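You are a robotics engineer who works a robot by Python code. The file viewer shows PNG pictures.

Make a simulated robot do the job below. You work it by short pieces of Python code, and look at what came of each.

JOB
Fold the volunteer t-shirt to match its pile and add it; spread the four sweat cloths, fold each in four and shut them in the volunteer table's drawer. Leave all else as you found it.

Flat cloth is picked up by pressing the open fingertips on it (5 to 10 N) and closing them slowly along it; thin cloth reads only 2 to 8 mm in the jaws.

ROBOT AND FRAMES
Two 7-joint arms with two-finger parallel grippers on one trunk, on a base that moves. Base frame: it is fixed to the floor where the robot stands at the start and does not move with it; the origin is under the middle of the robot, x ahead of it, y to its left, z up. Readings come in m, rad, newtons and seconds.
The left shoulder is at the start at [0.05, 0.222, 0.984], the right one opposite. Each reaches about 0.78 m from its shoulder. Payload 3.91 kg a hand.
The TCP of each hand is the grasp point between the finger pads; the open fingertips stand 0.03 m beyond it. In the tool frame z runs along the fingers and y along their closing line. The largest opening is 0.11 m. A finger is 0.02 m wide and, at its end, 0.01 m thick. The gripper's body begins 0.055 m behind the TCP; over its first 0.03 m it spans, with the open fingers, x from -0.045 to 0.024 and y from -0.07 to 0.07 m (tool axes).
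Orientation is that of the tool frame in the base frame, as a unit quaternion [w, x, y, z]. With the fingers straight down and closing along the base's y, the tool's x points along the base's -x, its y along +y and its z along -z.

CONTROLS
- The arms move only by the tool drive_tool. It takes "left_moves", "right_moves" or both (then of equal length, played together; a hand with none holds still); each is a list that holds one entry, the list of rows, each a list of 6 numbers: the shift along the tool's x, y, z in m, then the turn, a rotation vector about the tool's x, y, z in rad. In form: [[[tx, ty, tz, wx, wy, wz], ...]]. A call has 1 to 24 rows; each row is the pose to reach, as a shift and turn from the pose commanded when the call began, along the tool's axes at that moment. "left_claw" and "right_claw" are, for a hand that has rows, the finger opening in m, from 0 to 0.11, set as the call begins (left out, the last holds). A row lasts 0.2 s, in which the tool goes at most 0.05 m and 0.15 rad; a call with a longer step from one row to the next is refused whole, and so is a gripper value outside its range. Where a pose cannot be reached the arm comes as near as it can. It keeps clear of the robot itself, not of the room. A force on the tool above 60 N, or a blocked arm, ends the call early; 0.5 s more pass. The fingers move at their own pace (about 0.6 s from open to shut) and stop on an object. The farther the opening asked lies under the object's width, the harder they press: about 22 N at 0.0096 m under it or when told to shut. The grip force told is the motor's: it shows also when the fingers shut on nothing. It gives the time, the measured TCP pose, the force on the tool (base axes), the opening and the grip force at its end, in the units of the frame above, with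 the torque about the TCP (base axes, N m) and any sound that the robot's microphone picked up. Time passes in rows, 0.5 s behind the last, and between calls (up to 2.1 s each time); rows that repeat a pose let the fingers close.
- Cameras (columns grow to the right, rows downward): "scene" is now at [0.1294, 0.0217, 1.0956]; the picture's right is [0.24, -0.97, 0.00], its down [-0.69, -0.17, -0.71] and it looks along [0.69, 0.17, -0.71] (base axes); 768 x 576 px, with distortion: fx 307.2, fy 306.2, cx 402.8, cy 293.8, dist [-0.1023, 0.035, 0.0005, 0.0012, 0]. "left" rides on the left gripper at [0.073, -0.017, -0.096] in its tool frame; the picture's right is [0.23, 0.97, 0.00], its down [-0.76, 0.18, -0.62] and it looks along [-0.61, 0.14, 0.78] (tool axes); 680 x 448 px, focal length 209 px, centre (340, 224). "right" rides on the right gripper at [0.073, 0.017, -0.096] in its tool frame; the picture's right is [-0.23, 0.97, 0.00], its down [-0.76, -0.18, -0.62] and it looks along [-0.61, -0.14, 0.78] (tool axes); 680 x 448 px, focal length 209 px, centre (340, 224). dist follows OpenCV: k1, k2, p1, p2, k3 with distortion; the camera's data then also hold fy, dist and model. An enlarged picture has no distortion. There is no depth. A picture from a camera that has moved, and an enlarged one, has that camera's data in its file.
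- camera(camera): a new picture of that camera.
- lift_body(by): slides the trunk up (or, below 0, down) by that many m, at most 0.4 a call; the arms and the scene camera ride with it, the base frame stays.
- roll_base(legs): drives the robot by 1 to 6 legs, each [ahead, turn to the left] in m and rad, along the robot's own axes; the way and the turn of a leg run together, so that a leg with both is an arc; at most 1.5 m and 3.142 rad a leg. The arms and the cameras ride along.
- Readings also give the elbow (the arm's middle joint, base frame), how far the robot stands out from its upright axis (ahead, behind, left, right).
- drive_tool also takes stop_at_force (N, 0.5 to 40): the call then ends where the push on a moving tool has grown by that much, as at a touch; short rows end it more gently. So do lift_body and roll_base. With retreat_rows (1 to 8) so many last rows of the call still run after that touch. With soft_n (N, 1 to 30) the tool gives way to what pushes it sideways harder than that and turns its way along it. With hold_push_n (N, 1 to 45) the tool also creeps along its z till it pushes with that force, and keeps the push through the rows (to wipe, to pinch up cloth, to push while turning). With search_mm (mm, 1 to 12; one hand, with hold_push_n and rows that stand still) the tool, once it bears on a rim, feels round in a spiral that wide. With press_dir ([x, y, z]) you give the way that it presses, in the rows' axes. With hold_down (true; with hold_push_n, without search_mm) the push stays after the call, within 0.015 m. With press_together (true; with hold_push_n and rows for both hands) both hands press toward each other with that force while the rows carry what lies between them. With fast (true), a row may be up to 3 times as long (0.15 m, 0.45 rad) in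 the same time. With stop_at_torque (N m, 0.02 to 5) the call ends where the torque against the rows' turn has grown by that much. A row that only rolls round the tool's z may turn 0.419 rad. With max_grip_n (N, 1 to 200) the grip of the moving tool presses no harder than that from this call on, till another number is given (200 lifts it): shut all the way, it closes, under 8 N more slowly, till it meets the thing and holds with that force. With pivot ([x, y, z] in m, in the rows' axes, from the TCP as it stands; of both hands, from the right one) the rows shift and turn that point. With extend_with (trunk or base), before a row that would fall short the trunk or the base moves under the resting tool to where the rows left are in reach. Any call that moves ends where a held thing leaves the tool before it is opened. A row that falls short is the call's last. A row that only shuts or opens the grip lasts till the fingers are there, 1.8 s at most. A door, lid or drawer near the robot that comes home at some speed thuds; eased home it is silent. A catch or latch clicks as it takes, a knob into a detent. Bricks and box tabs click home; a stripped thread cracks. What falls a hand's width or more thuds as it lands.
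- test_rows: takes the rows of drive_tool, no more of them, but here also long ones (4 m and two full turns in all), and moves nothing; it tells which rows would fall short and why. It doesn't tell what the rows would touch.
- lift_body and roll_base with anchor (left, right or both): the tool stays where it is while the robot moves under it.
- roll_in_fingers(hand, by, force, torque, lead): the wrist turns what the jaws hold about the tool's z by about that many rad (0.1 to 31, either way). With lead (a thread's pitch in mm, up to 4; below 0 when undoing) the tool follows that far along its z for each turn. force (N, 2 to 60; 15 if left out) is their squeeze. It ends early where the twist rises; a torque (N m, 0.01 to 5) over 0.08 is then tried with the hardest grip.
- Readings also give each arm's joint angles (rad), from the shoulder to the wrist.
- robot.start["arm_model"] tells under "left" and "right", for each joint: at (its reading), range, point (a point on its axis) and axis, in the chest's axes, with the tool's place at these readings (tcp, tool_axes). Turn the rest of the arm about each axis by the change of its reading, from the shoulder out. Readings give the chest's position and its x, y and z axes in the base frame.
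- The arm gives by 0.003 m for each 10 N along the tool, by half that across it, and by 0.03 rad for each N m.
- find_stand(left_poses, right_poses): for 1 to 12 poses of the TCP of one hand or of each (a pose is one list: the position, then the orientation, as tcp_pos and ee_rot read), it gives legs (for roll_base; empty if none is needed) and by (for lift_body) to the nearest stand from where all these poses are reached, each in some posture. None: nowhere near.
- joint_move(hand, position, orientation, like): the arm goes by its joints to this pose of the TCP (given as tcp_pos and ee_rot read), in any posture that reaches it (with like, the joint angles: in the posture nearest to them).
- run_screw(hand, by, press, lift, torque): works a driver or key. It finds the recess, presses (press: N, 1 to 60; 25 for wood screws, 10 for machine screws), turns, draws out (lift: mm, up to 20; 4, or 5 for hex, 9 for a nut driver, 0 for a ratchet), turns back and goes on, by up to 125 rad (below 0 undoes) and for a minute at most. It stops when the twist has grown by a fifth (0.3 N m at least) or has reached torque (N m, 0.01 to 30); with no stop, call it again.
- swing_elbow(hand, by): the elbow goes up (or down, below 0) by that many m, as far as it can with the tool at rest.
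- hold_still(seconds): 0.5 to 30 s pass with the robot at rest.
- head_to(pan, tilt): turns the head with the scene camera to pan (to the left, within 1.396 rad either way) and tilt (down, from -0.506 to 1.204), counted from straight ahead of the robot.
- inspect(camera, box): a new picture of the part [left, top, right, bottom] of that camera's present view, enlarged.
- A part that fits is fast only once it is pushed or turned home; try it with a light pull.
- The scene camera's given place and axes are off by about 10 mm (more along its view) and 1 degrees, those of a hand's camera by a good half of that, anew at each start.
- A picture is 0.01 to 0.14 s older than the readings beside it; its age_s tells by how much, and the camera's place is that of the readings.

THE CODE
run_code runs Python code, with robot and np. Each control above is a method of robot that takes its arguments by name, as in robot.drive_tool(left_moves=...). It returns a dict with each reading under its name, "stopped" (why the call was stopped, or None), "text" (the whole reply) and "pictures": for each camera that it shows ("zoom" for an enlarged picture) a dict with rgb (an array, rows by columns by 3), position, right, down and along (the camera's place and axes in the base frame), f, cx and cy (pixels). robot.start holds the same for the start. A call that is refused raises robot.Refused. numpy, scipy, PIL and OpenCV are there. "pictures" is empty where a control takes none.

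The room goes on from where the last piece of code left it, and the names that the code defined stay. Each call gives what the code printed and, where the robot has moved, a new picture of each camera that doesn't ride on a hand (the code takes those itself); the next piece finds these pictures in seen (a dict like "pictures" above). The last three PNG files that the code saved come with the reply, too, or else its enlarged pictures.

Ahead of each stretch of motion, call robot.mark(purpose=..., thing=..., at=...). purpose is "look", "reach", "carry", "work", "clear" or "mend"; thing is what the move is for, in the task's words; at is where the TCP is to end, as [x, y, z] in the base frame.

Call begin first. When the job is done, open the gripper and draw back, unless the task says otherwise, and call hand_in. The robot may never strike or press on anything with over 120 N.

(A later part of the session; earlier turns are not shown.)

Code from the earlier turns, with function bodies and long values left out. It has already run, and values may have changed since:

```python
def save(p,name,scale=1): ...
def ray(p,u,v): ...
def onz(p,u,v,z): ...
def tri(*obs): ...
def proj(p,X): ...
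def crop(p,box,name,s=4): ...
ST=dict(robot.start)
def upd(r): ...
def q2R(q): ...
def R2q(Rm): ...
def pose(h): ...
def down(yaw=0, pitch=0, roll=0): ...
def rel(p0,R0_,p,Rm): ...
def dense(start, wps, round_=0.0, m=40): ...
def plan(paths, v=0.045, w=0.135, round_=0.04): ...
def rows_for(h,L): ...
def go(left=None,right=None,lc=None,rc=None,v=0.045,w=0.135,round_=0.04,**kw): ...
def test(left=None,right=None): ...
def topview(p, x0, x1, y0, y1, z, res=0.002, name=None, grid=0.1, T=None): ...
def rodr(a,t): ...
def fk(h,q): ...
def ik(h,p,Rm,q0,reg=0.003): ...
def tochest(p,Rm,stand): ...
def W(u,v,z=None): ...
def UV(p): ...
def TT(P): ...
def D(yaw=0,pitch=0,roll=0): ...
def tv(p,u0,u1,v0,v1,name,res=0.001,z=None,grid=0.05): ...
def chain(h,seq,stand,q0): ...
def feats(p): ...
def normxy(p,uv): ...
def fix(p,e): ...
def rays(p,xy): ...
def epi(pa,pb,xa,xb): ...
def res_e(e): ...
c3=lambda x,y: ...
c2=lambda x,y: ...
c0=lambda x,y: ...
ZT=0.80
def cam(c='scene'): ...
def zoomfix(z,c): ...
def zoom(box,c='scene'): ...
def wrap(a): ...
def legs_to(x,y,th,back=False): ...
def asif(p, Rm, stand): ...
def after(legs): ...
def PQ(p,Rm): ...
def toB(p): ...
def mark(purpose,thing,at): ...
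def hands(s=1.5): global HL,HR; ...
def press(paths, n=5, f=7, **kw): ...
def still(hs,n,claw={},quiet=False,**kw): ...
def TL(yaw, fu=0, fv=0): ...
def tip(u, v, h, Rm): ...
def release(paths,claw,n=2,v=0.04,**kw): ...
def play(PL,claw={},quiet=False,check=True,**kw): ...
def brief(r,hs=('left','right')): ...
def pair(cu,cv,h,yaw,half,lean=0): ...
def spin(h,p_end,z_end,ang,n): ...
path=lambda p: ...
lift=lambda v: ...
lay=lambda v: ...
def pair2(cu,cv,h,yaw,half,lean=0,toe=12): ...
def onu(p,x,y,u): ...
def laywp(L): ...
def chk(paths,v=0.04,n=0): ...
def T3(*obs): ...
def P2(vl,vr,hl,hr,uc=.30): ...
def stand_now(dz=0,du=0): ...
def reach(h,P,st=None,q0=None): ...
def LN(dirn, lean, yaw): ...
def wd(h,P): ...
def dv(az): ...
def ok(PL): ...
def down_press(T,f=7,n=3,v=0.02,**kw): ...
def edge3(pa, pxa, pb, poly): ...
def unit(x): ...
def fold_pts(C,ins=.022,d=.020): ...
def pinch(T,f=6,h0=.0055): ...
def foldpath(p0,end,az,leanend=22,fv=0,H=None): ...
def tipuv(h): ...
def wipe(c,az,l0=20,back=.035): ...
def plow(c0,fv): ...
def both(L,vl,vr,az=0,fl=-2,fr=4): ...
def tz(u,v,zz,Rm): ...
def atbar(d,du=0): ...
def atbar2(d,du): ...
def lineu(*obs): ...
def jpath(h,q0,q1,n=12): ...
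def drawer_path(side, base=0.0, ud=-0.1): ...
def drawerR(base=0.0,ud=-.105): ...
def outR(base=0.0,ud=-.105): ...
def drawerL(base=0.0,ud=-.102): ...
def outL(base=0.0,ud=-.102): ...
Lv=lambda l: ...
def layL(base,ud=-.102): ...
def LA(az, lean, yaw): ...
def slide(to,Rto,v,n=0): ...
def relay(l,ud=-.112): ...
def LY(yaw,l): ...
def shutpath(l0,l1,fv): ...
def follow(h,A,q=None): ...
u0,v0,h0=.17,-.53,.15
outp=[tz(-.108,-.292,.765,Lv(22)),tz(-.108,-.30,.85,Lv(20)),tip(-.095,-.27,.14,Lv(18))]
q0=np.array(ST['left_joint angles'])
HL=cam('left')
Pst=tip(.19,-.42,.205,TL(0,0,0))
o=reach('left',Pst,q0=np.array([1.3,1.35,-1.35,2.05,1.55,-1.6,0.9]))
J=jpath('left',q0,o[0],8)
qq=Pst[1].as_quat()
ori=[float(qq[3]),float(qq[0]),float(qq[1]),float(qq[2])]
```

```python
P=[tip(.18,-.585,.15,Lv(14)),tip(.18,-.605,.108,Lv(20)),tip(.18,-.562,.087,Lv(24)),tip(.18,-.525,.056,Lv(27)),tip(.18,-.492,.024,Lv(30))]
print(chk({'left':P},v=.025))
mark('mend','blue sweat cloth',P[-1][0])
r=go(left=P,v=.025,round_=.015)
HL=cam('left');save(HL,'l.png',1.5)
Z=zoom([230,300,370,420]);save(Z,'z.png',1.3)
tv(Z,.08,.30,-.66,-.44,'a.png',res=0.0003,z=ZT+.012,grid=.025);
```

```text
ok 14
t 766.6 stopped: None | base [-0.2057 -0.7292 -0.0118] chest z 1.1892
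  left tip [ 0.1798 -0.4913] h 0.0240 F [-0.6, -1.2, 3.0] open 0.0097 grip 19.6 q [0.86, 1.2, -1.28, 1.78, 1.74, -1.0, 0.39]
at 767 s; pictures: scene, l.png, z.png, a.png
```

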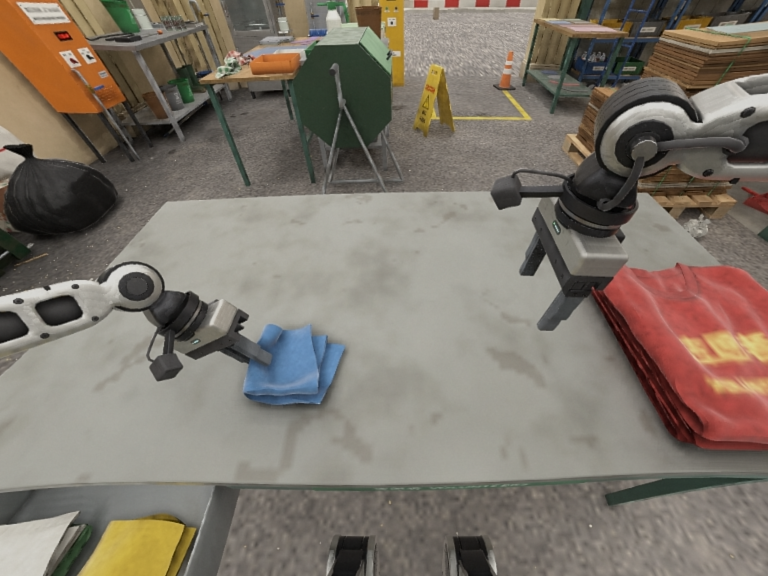

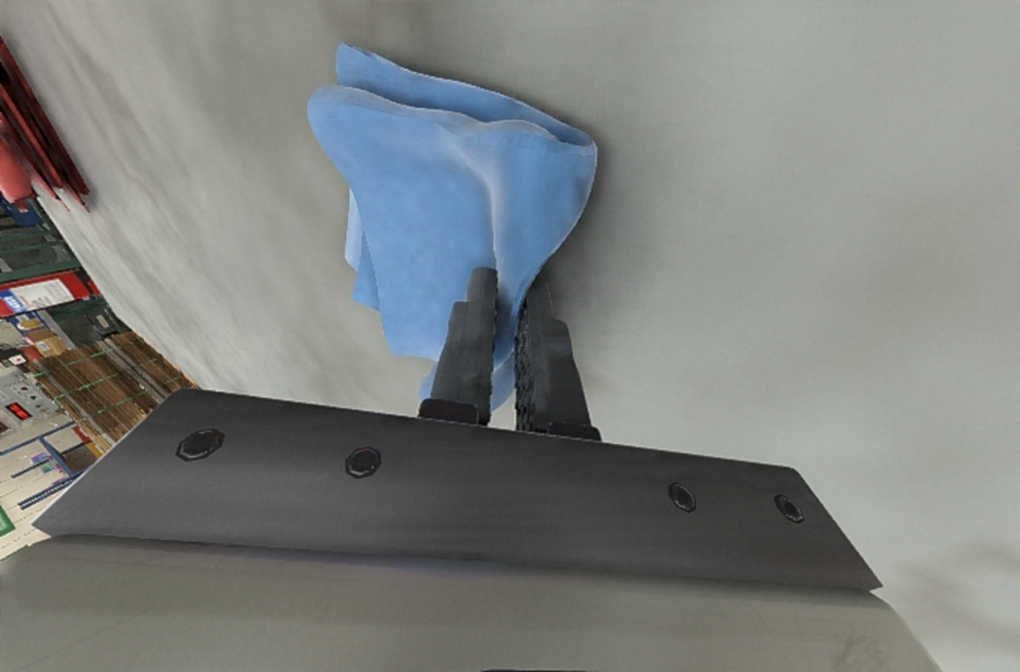

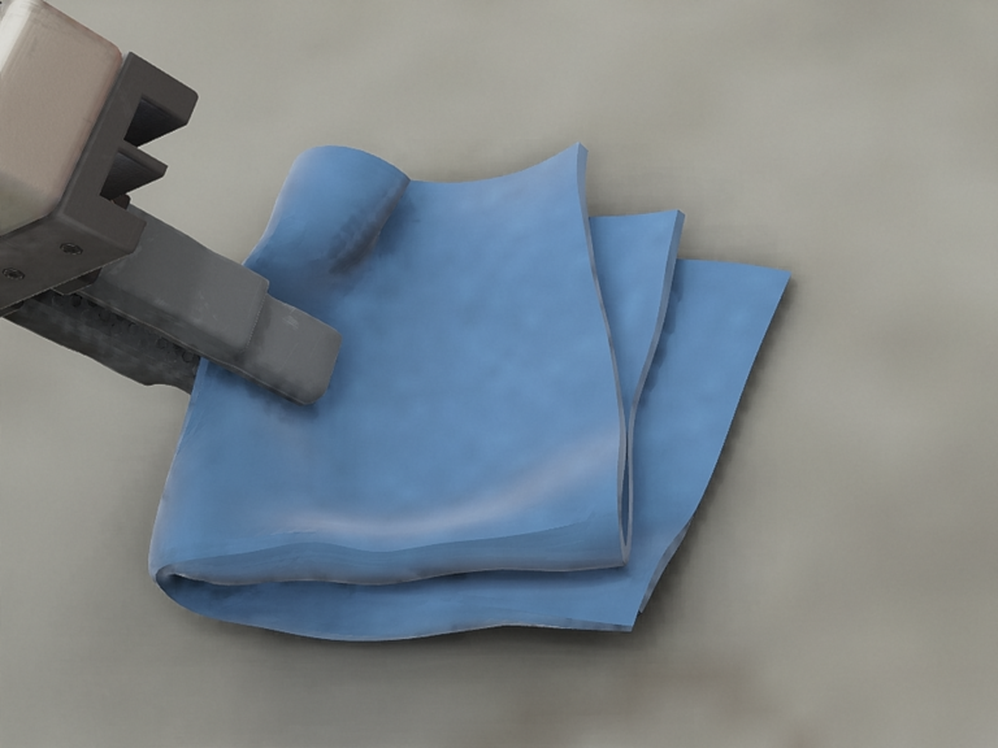

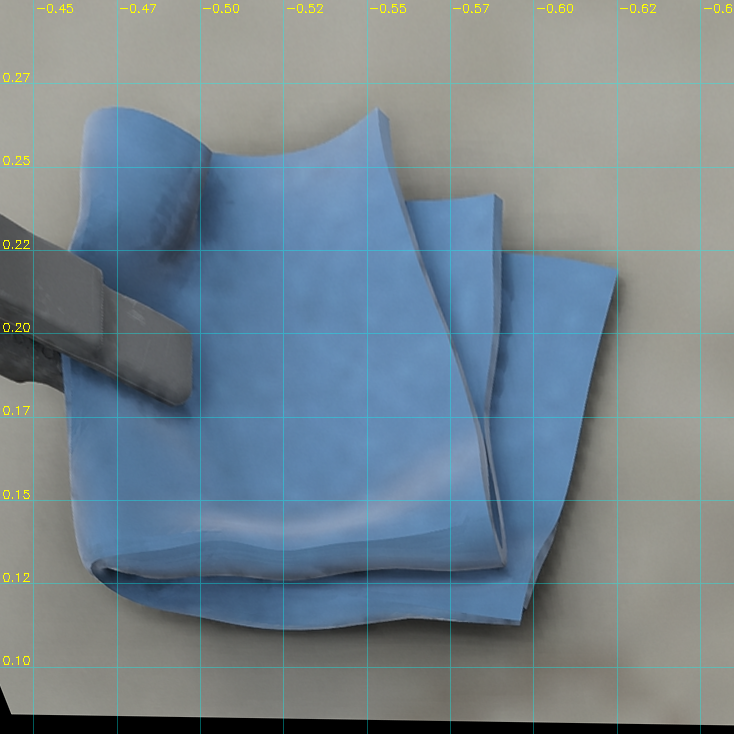

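```python
Rs=TL(-90,0,35)
A=[tip(.215,-.62,.07,TL(-90,0,28)),tip(.226,-.54,.045,Rs),tip(.226,-.531,.021,Rs)]
print(chk({'right':A+[tip(.224,-.59,.019,Rs)]}))
mark('mend','blue sweat cloth',tip(.224,-.59,.019,Rs)[0])
r=go(right=A,rc=0.0,v=.035,round_=.02)
p0,Rn=pose('right');h=(p0+Rn.apply([0,0,.03]))[2]-ZT
PL=plan({'right':[tip(.224,-.585,h,Rs)]},v=.011);PL['right']=[pose('right')]*2+PL['right']
r=play(PL,hold_push_n=4,press_dir=[float(x) for x in Rn.inv().apply([0,0,-1])]);brief(r,('left',))
HL=cam('left');save(HL,'l.png',1.5)
Z=zoom([230,300,370,420]);save(Z,'z.png',1.3)
```

```text
ok 12
t 769.6 stopped: None | base [-0.2059 -0.7292 -0.0138] chest z 1.1881
  right tip [ 0.2256 -0.5313] h 0.0204 F [-0.1, 0.6, 3.1] open 0.0 grip 17.3 q [1.2, -0.09, -1.7, 1.09, -1.58, 0.76, -0.5]
t 771.4 stopped: None | base [-0.2059 -0.7292 -0.0118] chest z 1.1879
  right tip [ 0.2237 -0.5858] h 0.0174 F [1.6, 1.6, 1.5] open 0.0 grip 17.5 q [1.21, 0.1, -1.72, 1.29, -1.61, 0.74, -0.47]
t 771.4 stopped: None | base [-0.2059 -0.7292 -0.0118] chest z 1.1879
  left tip [ 0.1797 -0.4919] h 0.0236 F [0.7, -0.4, 2.2] open 0.0097 grip 19.0 q [0.86, 1.2, -1.28, 1.79, 1.74, -1.0, 0.39]
at 772 s; pictures: scene, l.png, z.png
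```

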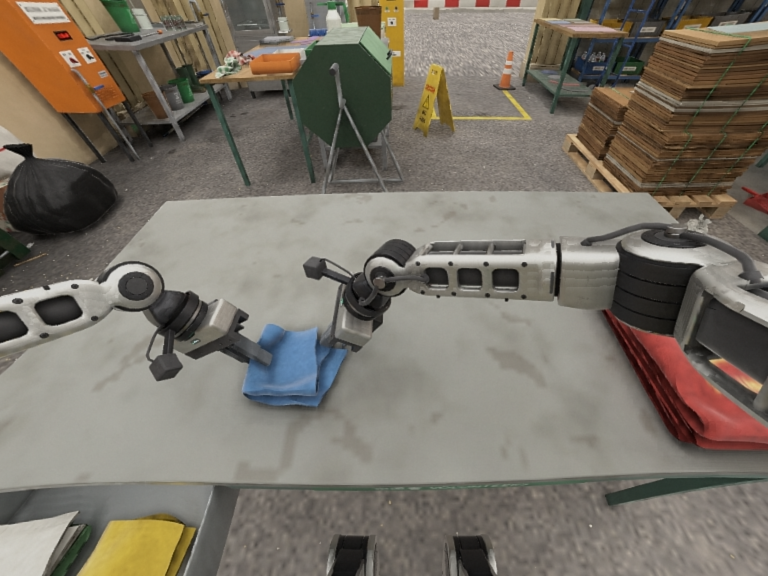

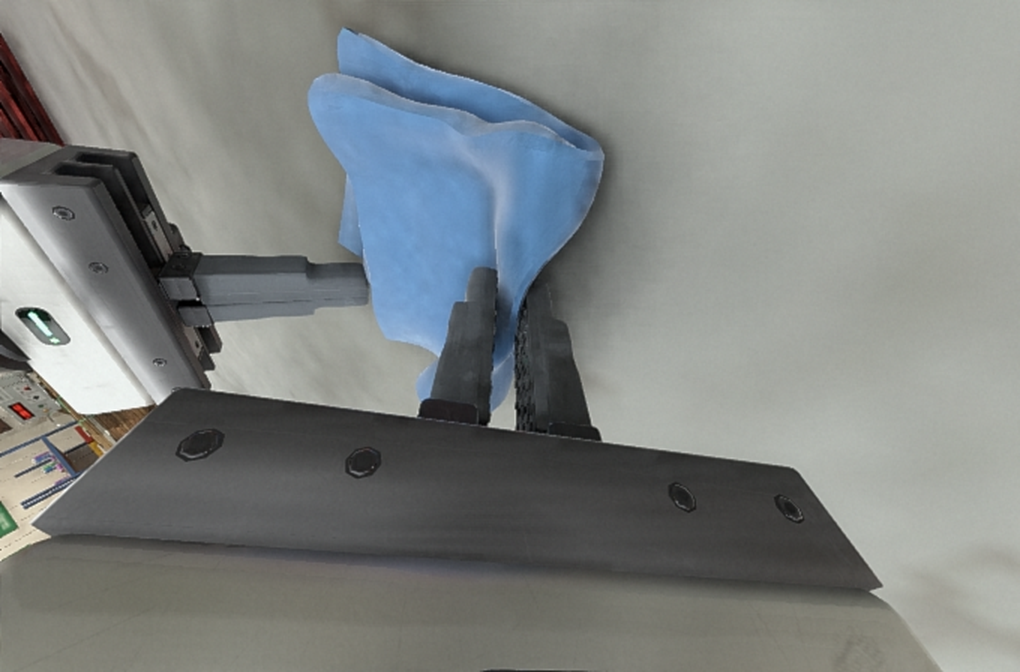

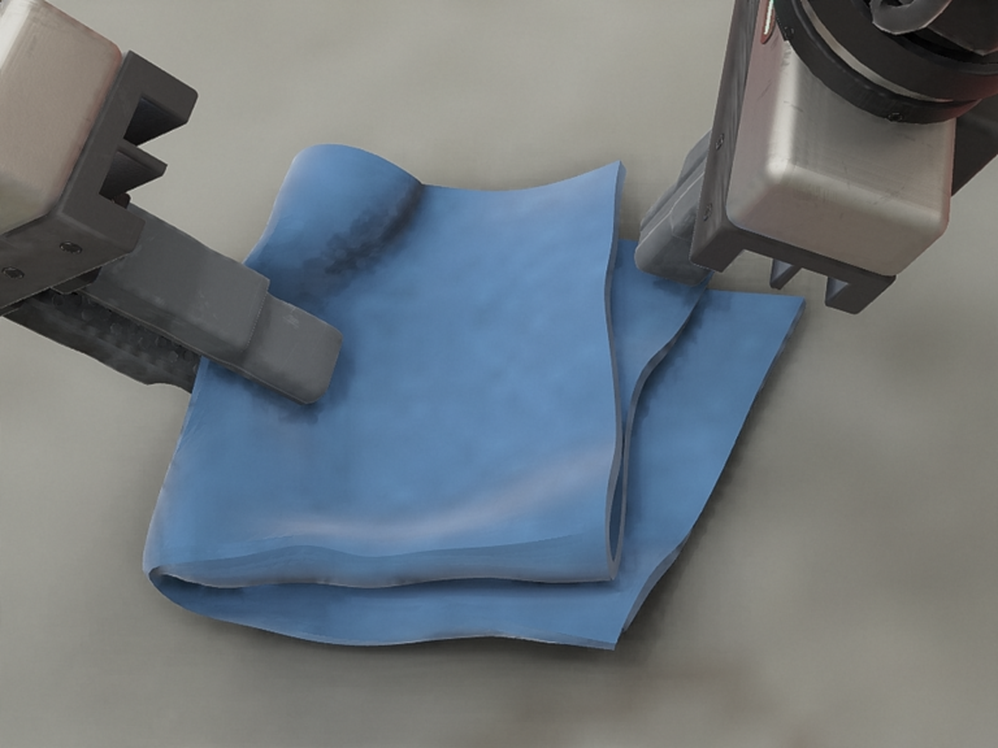

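```python
print('top near corner',T3((Z,612/1.3,576/1.3),(HL,314/1.5,82/1.5)))
print('bottom near corner',T3((Z,614/1.3,647/1.3),(HL,343/1.5,30/1.5)))
print('apex',T3((Z,148/1.3,572/1.3),(HL,603/1.5,154/1.5)))
print('top far corner',T3((Z,621/1.3,162/1.3),(HL,384/1.5,338/1.5)))
print('bottom far corner',T3((Z,805/1.3,297/1.3),(HL,338/1.5,243/1.5)))
HR=cam('right');save(HR,'r.png',1.6)
```

```text
top near corner (array([ 0.1203, -0.5956,  0.0348]), array([0.0029, 0.0029]))
bottom near corner (array([ 0.1043, -0.595 ,  0.021 ]), array([0.0004, 0.0004]))
apex (array([ 0.1195, -0.4736,  0.028 ]), array([0.0036, 0.0036]))
top far corner (array([ 0.252 , -0.5717,  0.0247]), array([0.0018, 0.0018]))
bottom far corner (array([ 0.2126, -0.6297,  0.0091]), array([0.001, 0.001]))
at 772 s; pictures: r.png
```

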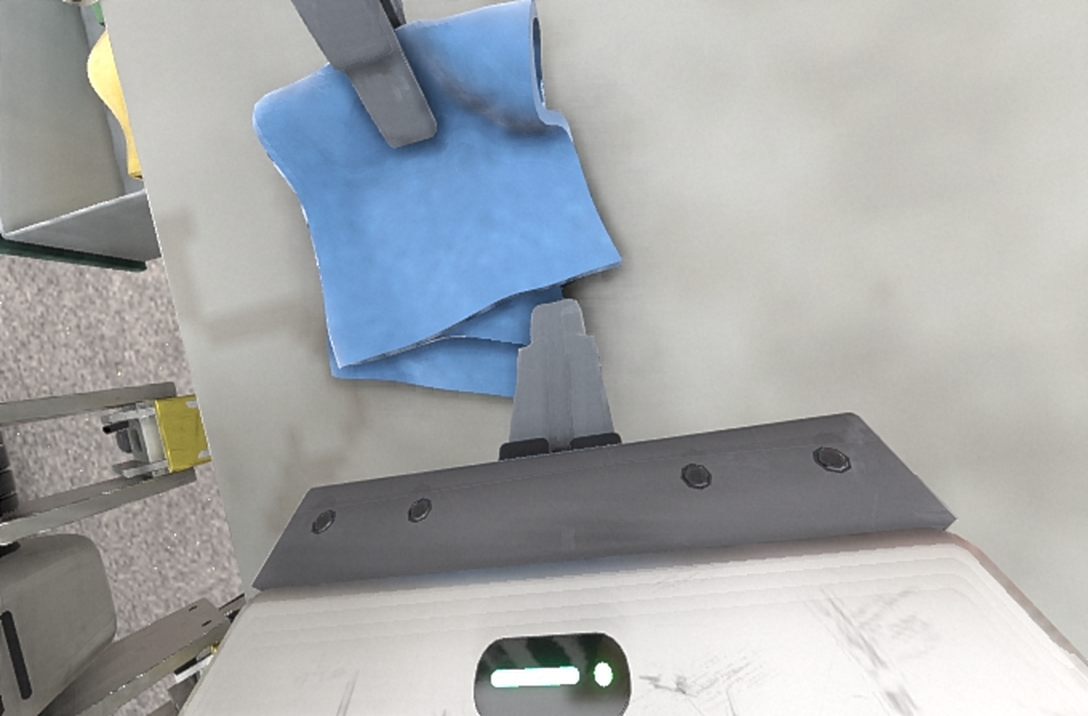

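```python
Rq=TL(-90,-8,22)
A=[tip(.215,-.592,.05,TL(-90,-2,32)),tip(.14,-.582,.062,Rq)]
B=[tip(.139,-.572,.0225,Rq)]
print(chk({'right':A+B}))
mark('mend','blue sweat cloth',B[0][0])
r=go(right=A,rc=0.058,v=.03,round_=.015)
r=go(right=B,v=.014)
HR=cam('right');save(HR,'r0.png',1.3)
r=still(('right',),4,{'right':0.0})
HR=cam('right');save(HR,'r.png',1.3)
HL=cam('left');save(HL,'l.png',1.5)
```

```text
ok 4
t 772.9 stopped: None | base [-0.2058 -0.7292 -0.0118] chest z 1.188
  right tip [ 0.1402 -0.5824] h 0.0625 F [0.7, 0.8, 0.2] open 0.0573 grip 0.0 q [1.36, 0.02, -1.75, 1.5, -1.57, 1.0, -0.15]
t 773.9 stopped: None | base [-0.2058 -0.7292 -0.0118] chest z 1.188
  right tip [ 0.1391 -0.5716] h 0.0226 F [-0.3, 0.1, 1.8] open 0.0573 grip 0.1 q [1.29, -0.04, -1.79, 1.39, -1.61, 0.96, -0.19]
t 775.5 stopped: None | base [-0.2057 -0.7292 -0.0118] chest z 1.188
  right tip [ 0.1389 -0.5715] h 0.0221 F [0.2, 0.5, 1.5] open 0.0051 grip 21.2 q [1.29, -0.04, -1.8, 1.39, -1.61, 0.96, -0.18]
at 776 s; pictures: scene, r0.png, r.png, l.png
```

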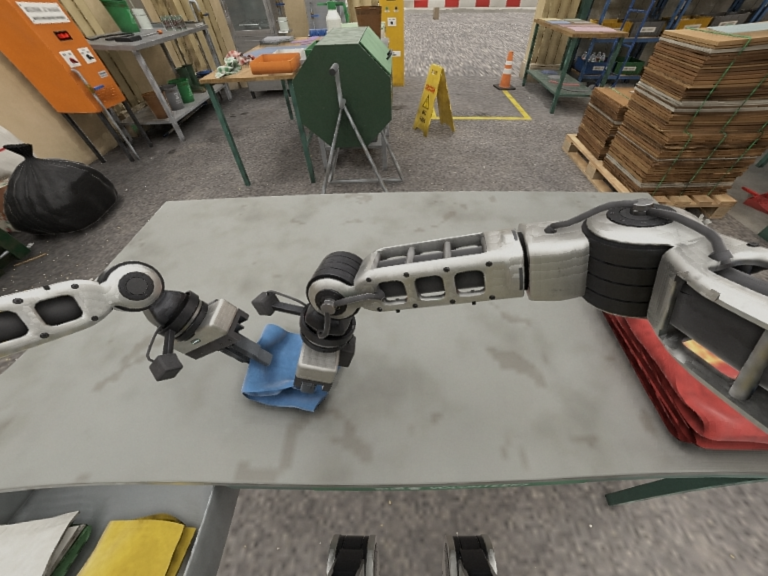

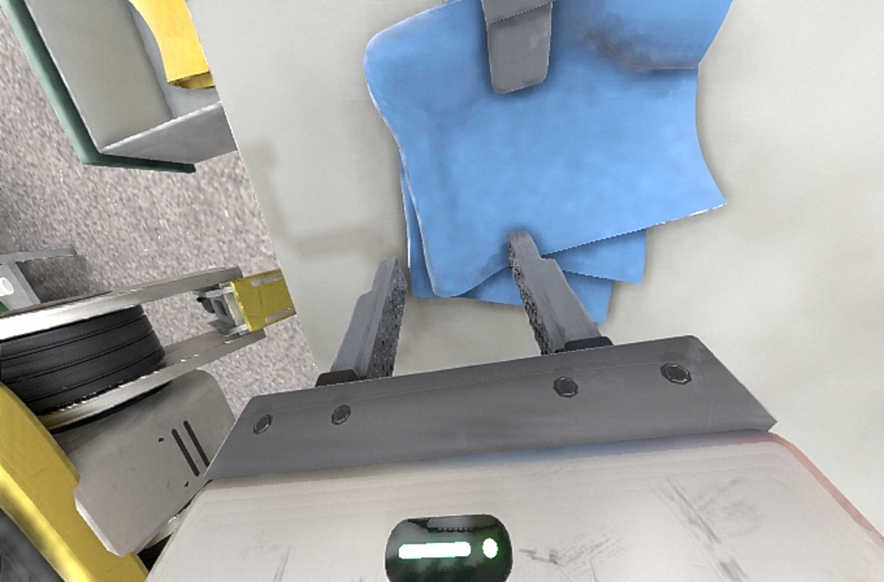

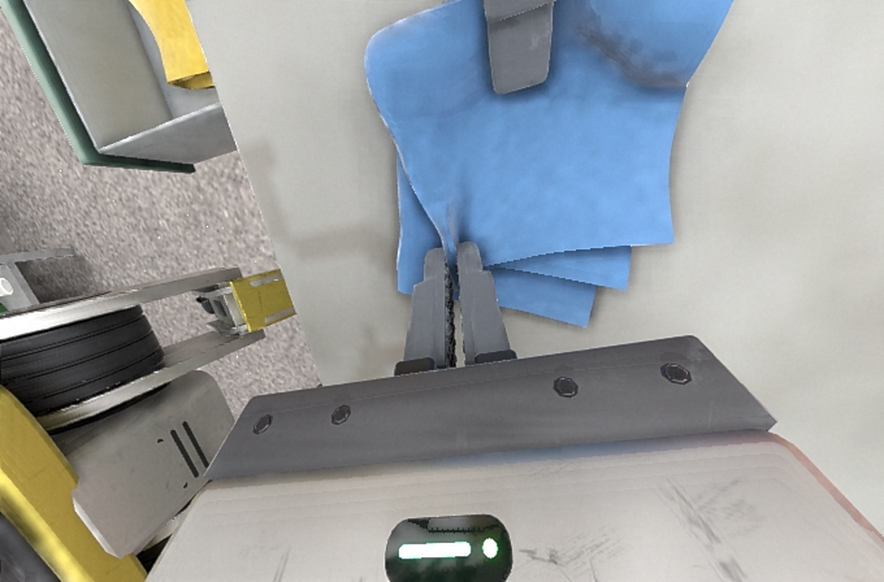

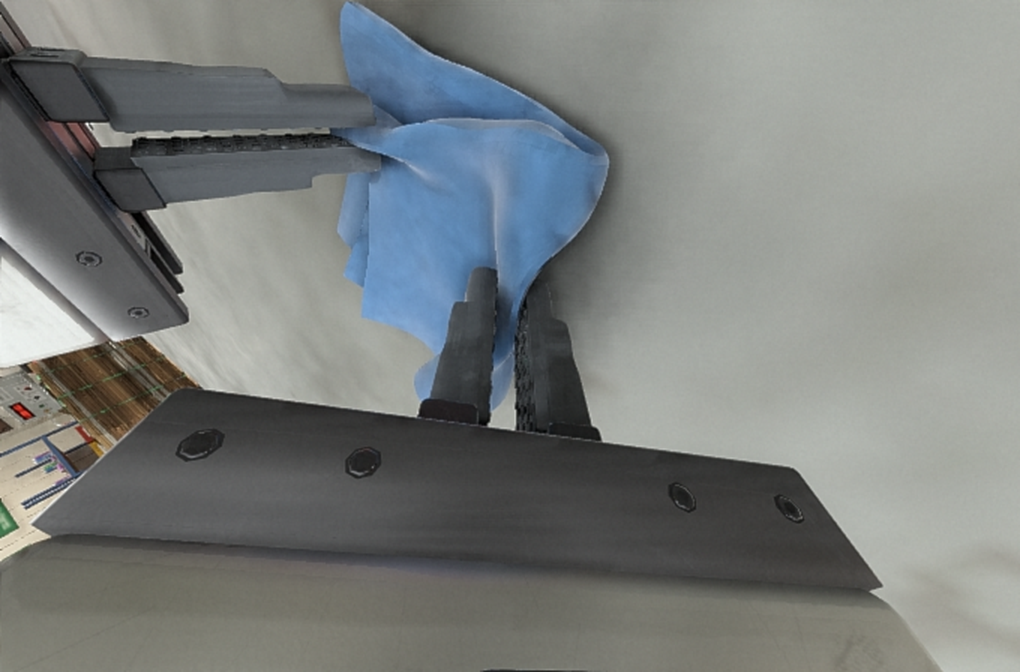

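```python
Lp=[(.18,-.47,.07,26),(.18,-.425,.145,19),(.18,-.435,.115,18),(.18,-.485,.095,18),(.18,-.53,.06,18),(.18,-.562,.024,18)]
Lf=[tip(u,v,h,Lv(l)) for u,v,h,l in Lp]
off=[(-.043,-.080,0),(-.046,-.079,.0),(-.046,-.079,.005),(-.046,-.077,.018),(-.046,-.072,.032),(-.046,-.067,.042)]
Rf=[tip(u+o[0],v+o[1],h+o[2],TL(-90,-8,l)) for (u,v,h,_),o,l in zip(Lp,off,(28,36,38,40,40,40))]
c=chk({'left':Lf,'right':Rf},v=.02);print(c)
if c.startswith('ok'):
    mark('mend','blue sweat cloth',Lf[-1][0])
    r=go(left=Lf[:2],right=Rf[:2],v=.025,round_=.02)
    Z=zoom([150,250,370,430]);save(Z,'z0.png',1.2)
    HL=cam('left');save(HL,'l.png',1.5)
```

```text
ok 16
t 777.2 stopped: None | base [-0.2059 -0.7292 -0.0118] chest z 1.1879
  left tip [ 0.1797 -0.4246] h 0.1456 F [-0.8, -0.8, 0.0] open 0.0097 grip 18.7 q [1.08, 1.37, -1.13, 1.91, 1.76, -1.39, 0.51]
  right tip [ 0.1345 -0.5036] h 0.1455 F [1.2, -0.3, 0.7] open 0.0051 grip 22.0 q [1.39, -0.06, -1.6, 1.47, -1.55, 0.92, -0.11]
at 779 s; pictures: scene, z0.png, l.png
```

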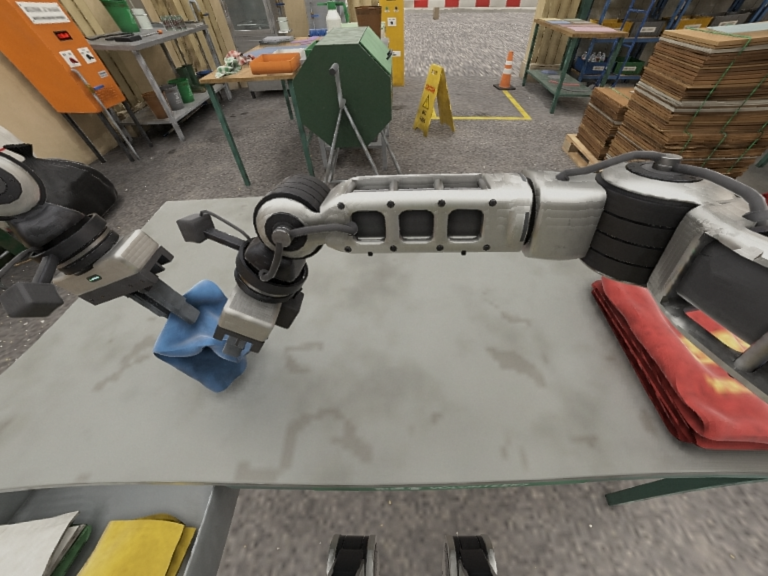

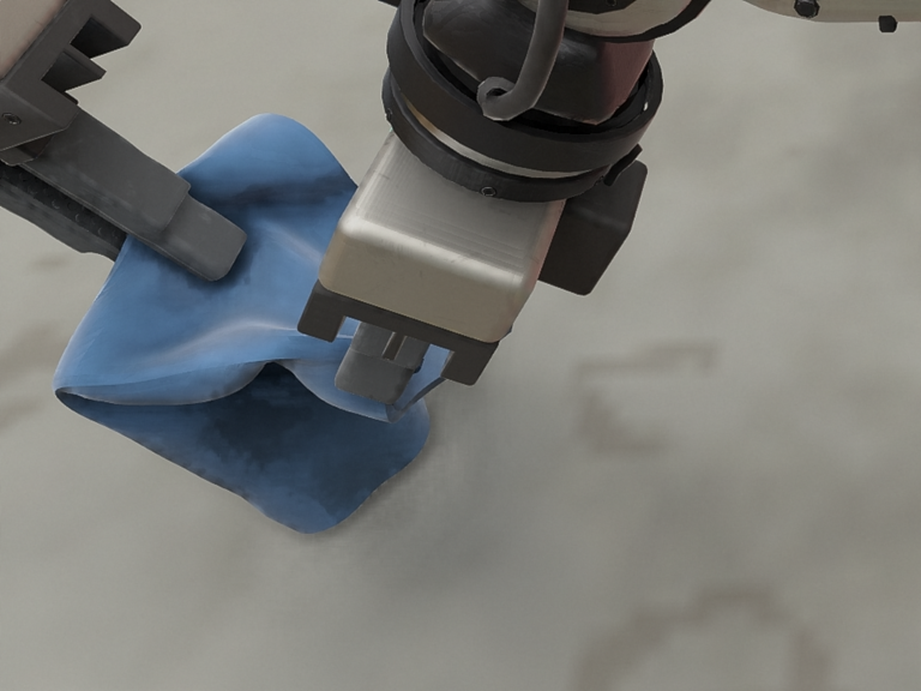

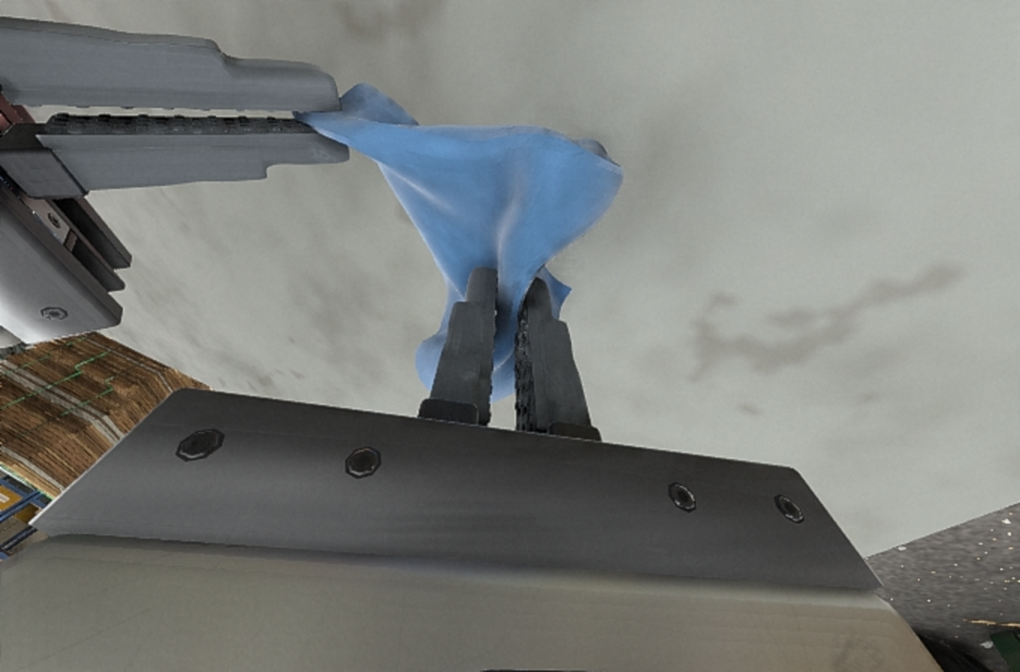

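```python
Lp=[(.305,-.425,.145,18),(.298,-.437,.115,18),(.25,-.483,.094,18),(.205,-.525,.06,18),(.175,-.555,.024,18)]
Lf=[tip(u,v,h,Lv(l)) for u,v,h,l in Lp]
off=[(-.046,-.079,.0),(-.047,-.079,.004),(-.049,-.078,.01),(-.052,-.076,.018),(-.055,-.074,.024)]
Rf=[tip(u+o[0],v+o[1],h+o[2],TL(-90,-8,l)) for (u,v,h,_),o,l in zip(Lp,off,(36,38,38,38,38))]
c=chk({'left':Lf,'right':Rf},v=.022);print(c)
if c.startswith('ok'):
    r=go(left=Lf,right=Rf,v=.024,round_=.015)
    Z=zoom([210,290,430,450]);save(Z,'z.png',1.2)
    hands(1.3)
```

```text
ok 16
t 781.9 stopped: None | base [-0.2058 -0.7292 -0.0118] chest z 1.1892
  left tip [ 0.1738 -0.5563] h 0.0234 F [-0.7, -1.2, 2.4] open 0.0101 grip 19.2 q [0.93, 1.0, -1.33, 1.94, 1.35, -1.16, 0.88]
  right tip [ 0.119  -0.6289] h 0.0467 F [2.0, 4.0, -0.3] open 0.0051 grip 20.6 q [1.19, 0.36, -1.72, 1.78, -1.72, 0.74, -0.22]
at 782 s; pictures: scene, z.png, h.png
```

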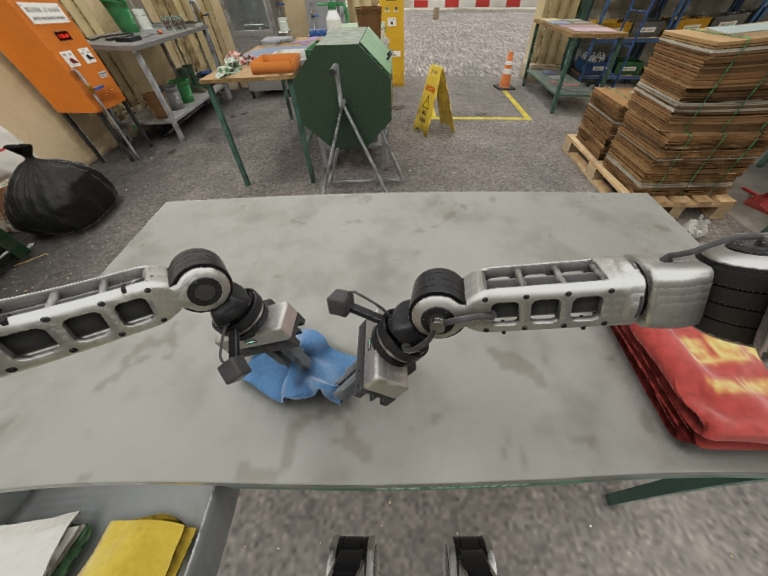

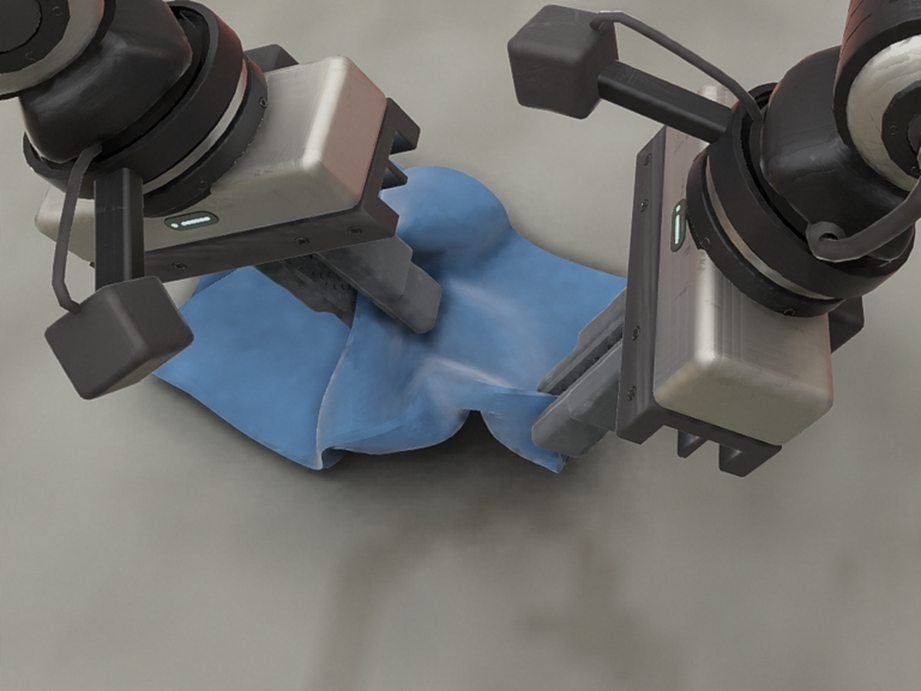

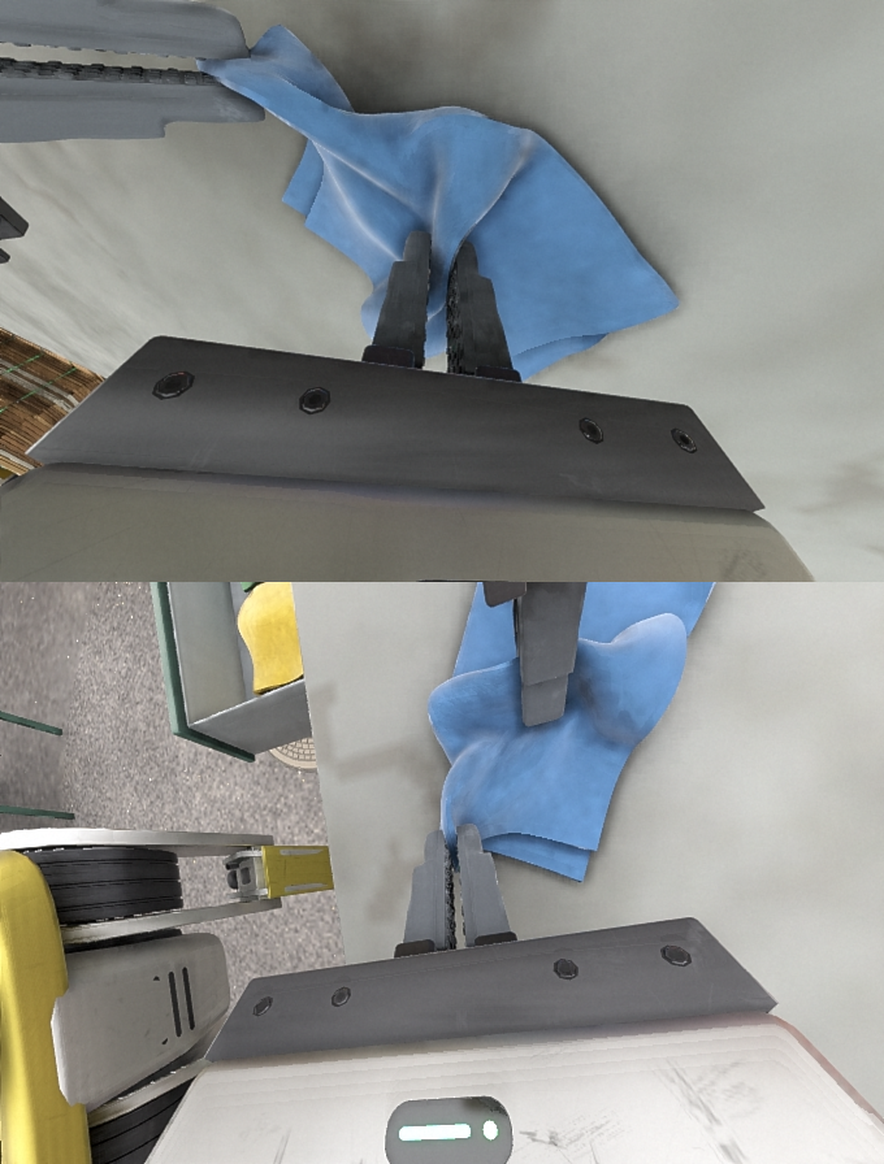

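```python
mark('mend','blue sweat cloth',tip(.11,-.69,.022,TL(-90,0,25))[0])
r=release({'left':[tip(.174,-.548,.05,Lv(14)),tip(.17,-.50,.10,Lv(8))],},0.04,n=1,v=0.025)
r=go(right=[tip(.105,-.69,.024,TL(-90,0,22))],v=.02)
Z=zoom([210,290,430,450]);save(Z,'z.png',1.2)
hands(1.3)
```

```text
t 783.7 stopped: None | base [-0.2059 -0.7292 -0.0118] chest z 1.1891
  left tip [ 0.1709 -0.4983] h 0.1002 F [-0.8, 0.4, 1.5] open 0.0402 grip 0.1 q [1.09, 1.13, -1.26, 2.06, 1.42, -1.44, 0.91]
t 784.8 stopped: None | base [-0.2057 -0.7292 -0.0118] chest z 1.1891
  right tip [ 0.1049 -0.6904] h 0.0238 F [-1.6, 3.0, 0.6] open 0.0051 grip 21.0 q [1.27, 0.39, -1.84, 1.96, -2.02, 0.96, 0.09]
at 785 s; pictures: scene, z.png, h.png
```

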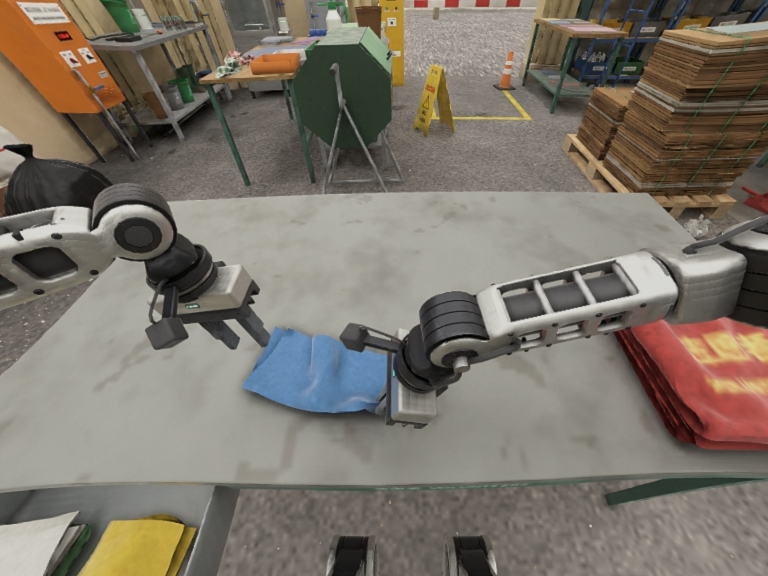

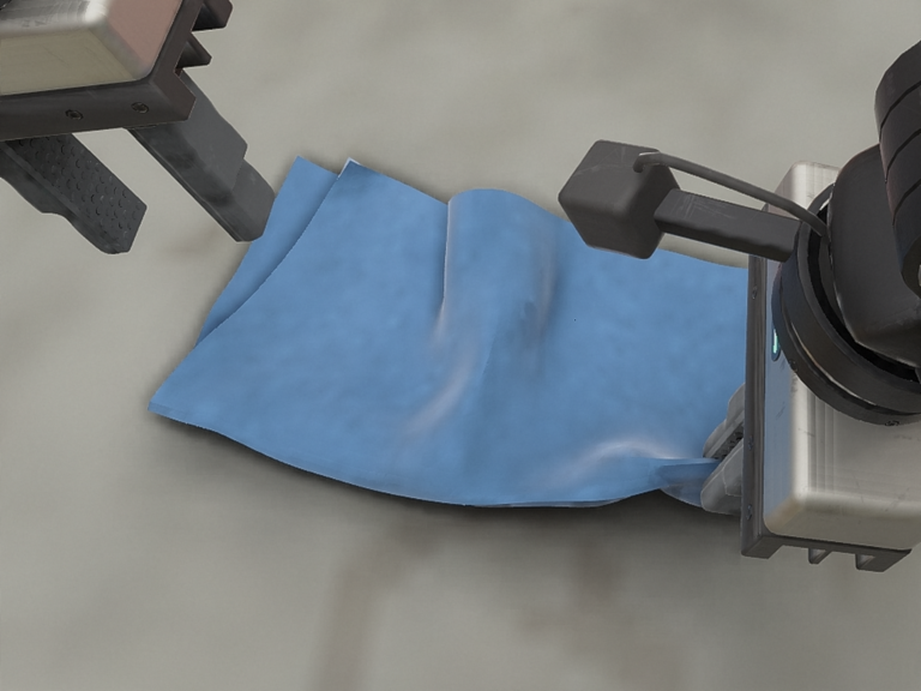

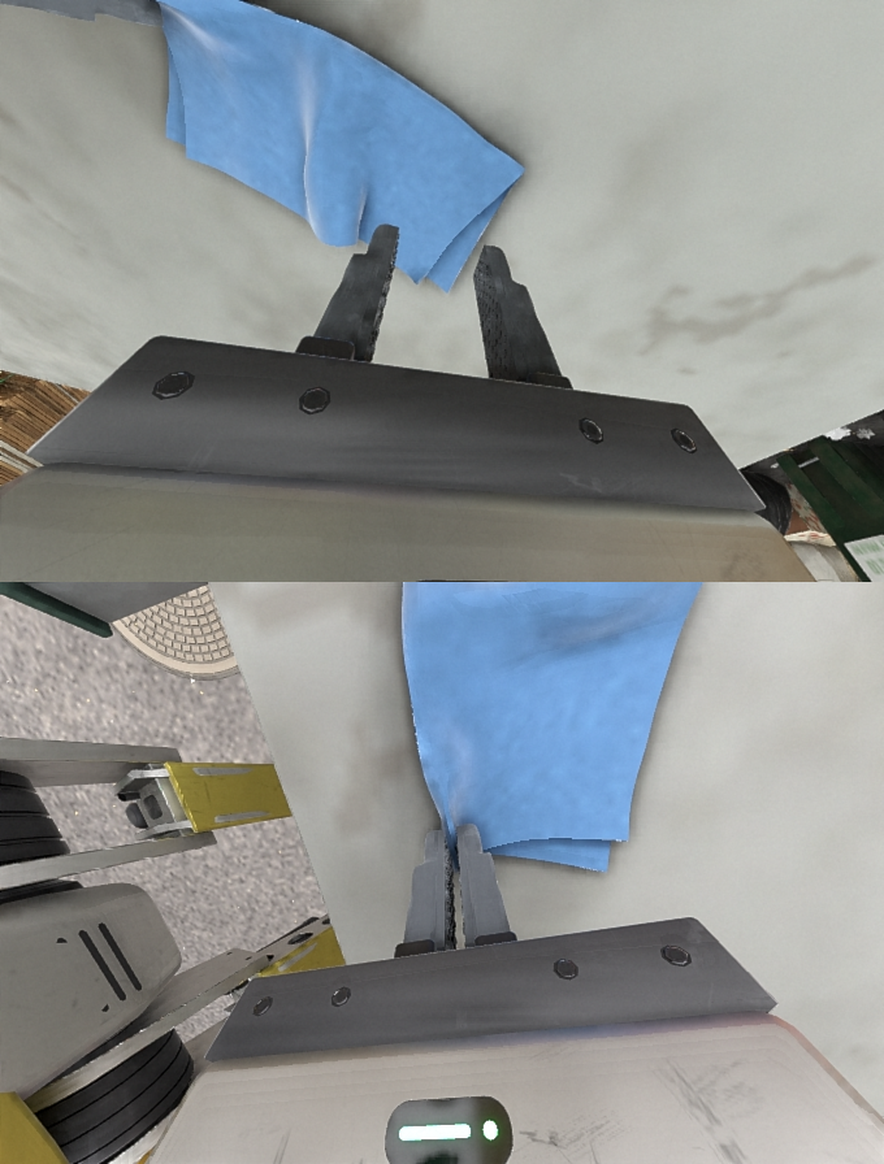

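```python
HL=cam('left')
tv(HL,.04,.32,-.74,-.40,'a.png',res=0.0004,z=ZT+.01,grid=.025);
tv(Z,.04,.32,-.74,-.40,'b.png',res=0.0004,z=ZT+.01,grid=.025);
print(T3((Z,150/1.2,407/1.2),(HL,523/1.3,171/1.3)))
```

```text
(array([ 0.1387, -0.4602,  0.0132]), array([0.0017, 0.0017]))
at 785 s; pictures: a.png, b.png
```

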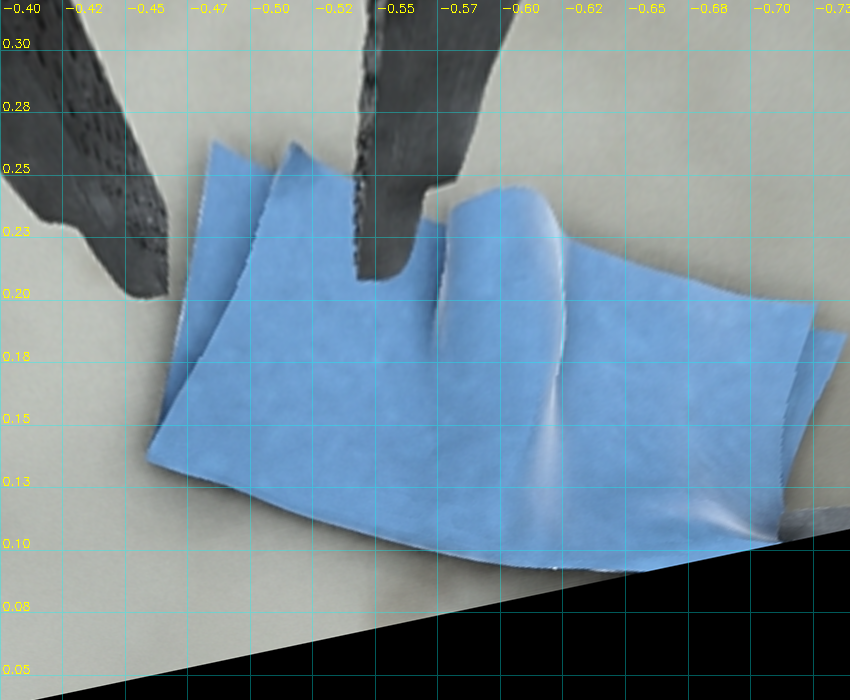

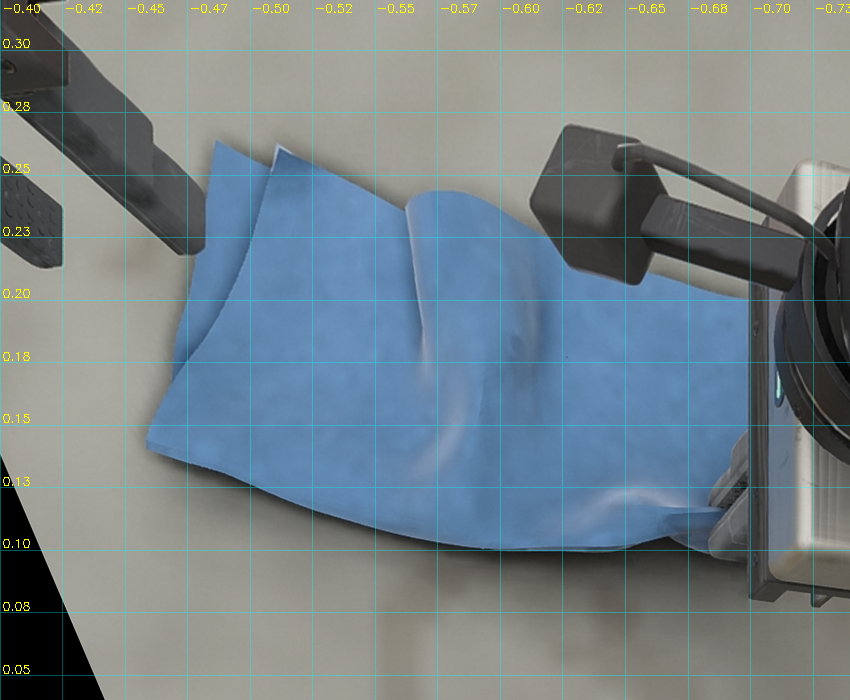

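```python
Rg=LA(-20,10,-110)
c=np.array([.125,-.492])+0.012*dv(-20)
A=[tip(.15,-.49,.07,LA(-20,6,-70)),tip(c[0],c[1],.035,Rg)]
B=[tip(c[0],c[1],.0075,Rg)]
print(chk({'left':A+B}))
mark('mend','blue sweat cloth',B[0][0])
r=go(left=A,lc=0.04,v=.035,round_=.02)
r=go(left=B,v=.014)
HL=cam('left');save(HL,'l0.png',1.3)
r=still(('left',),4,{'left':0.0})
HL=cam('left');save(HL,'l.png',1.3)
```

```text
ok 16
t 788.1 stopped: None | base [-0.2057 -0.7292 -0.0118] chest z 1.1895
  left tip [ 0.1366 -0.4957] h 0.0349 F [0.5, 1.3, 2.8] open 0.0402 grip 0.1 q [1.02, 1.19, -1.51, 2.24, 1.0, -1.23, -0.78]
t 788.9 stopped: None | base [-0.2057 -0.7292 -0.0118] chest z 1.1906
  left tip [ 0.1356 -0.496 ] h 0.0071 F [0.1, 2.2, 3.3] open 0.0402 grip 0.0 q [0.99, 1.16, -1.57, 2.18, 0.94, -1.15, -0.77]
t 790.1 stopped: None | base [-0.2057 -0.7292 -0.0118] chest z 1.1906
  left tip [ 0.1366 -0.4969] h 0.0099 F [0.6, 1.1, 8.2] open 0.0047 grip 21.9 q [1.0, 1.17, -1.57, 2.19, 0.94, -1.15, -0.77]
at 790 s; pictures: scene, l0.png, l.png
```

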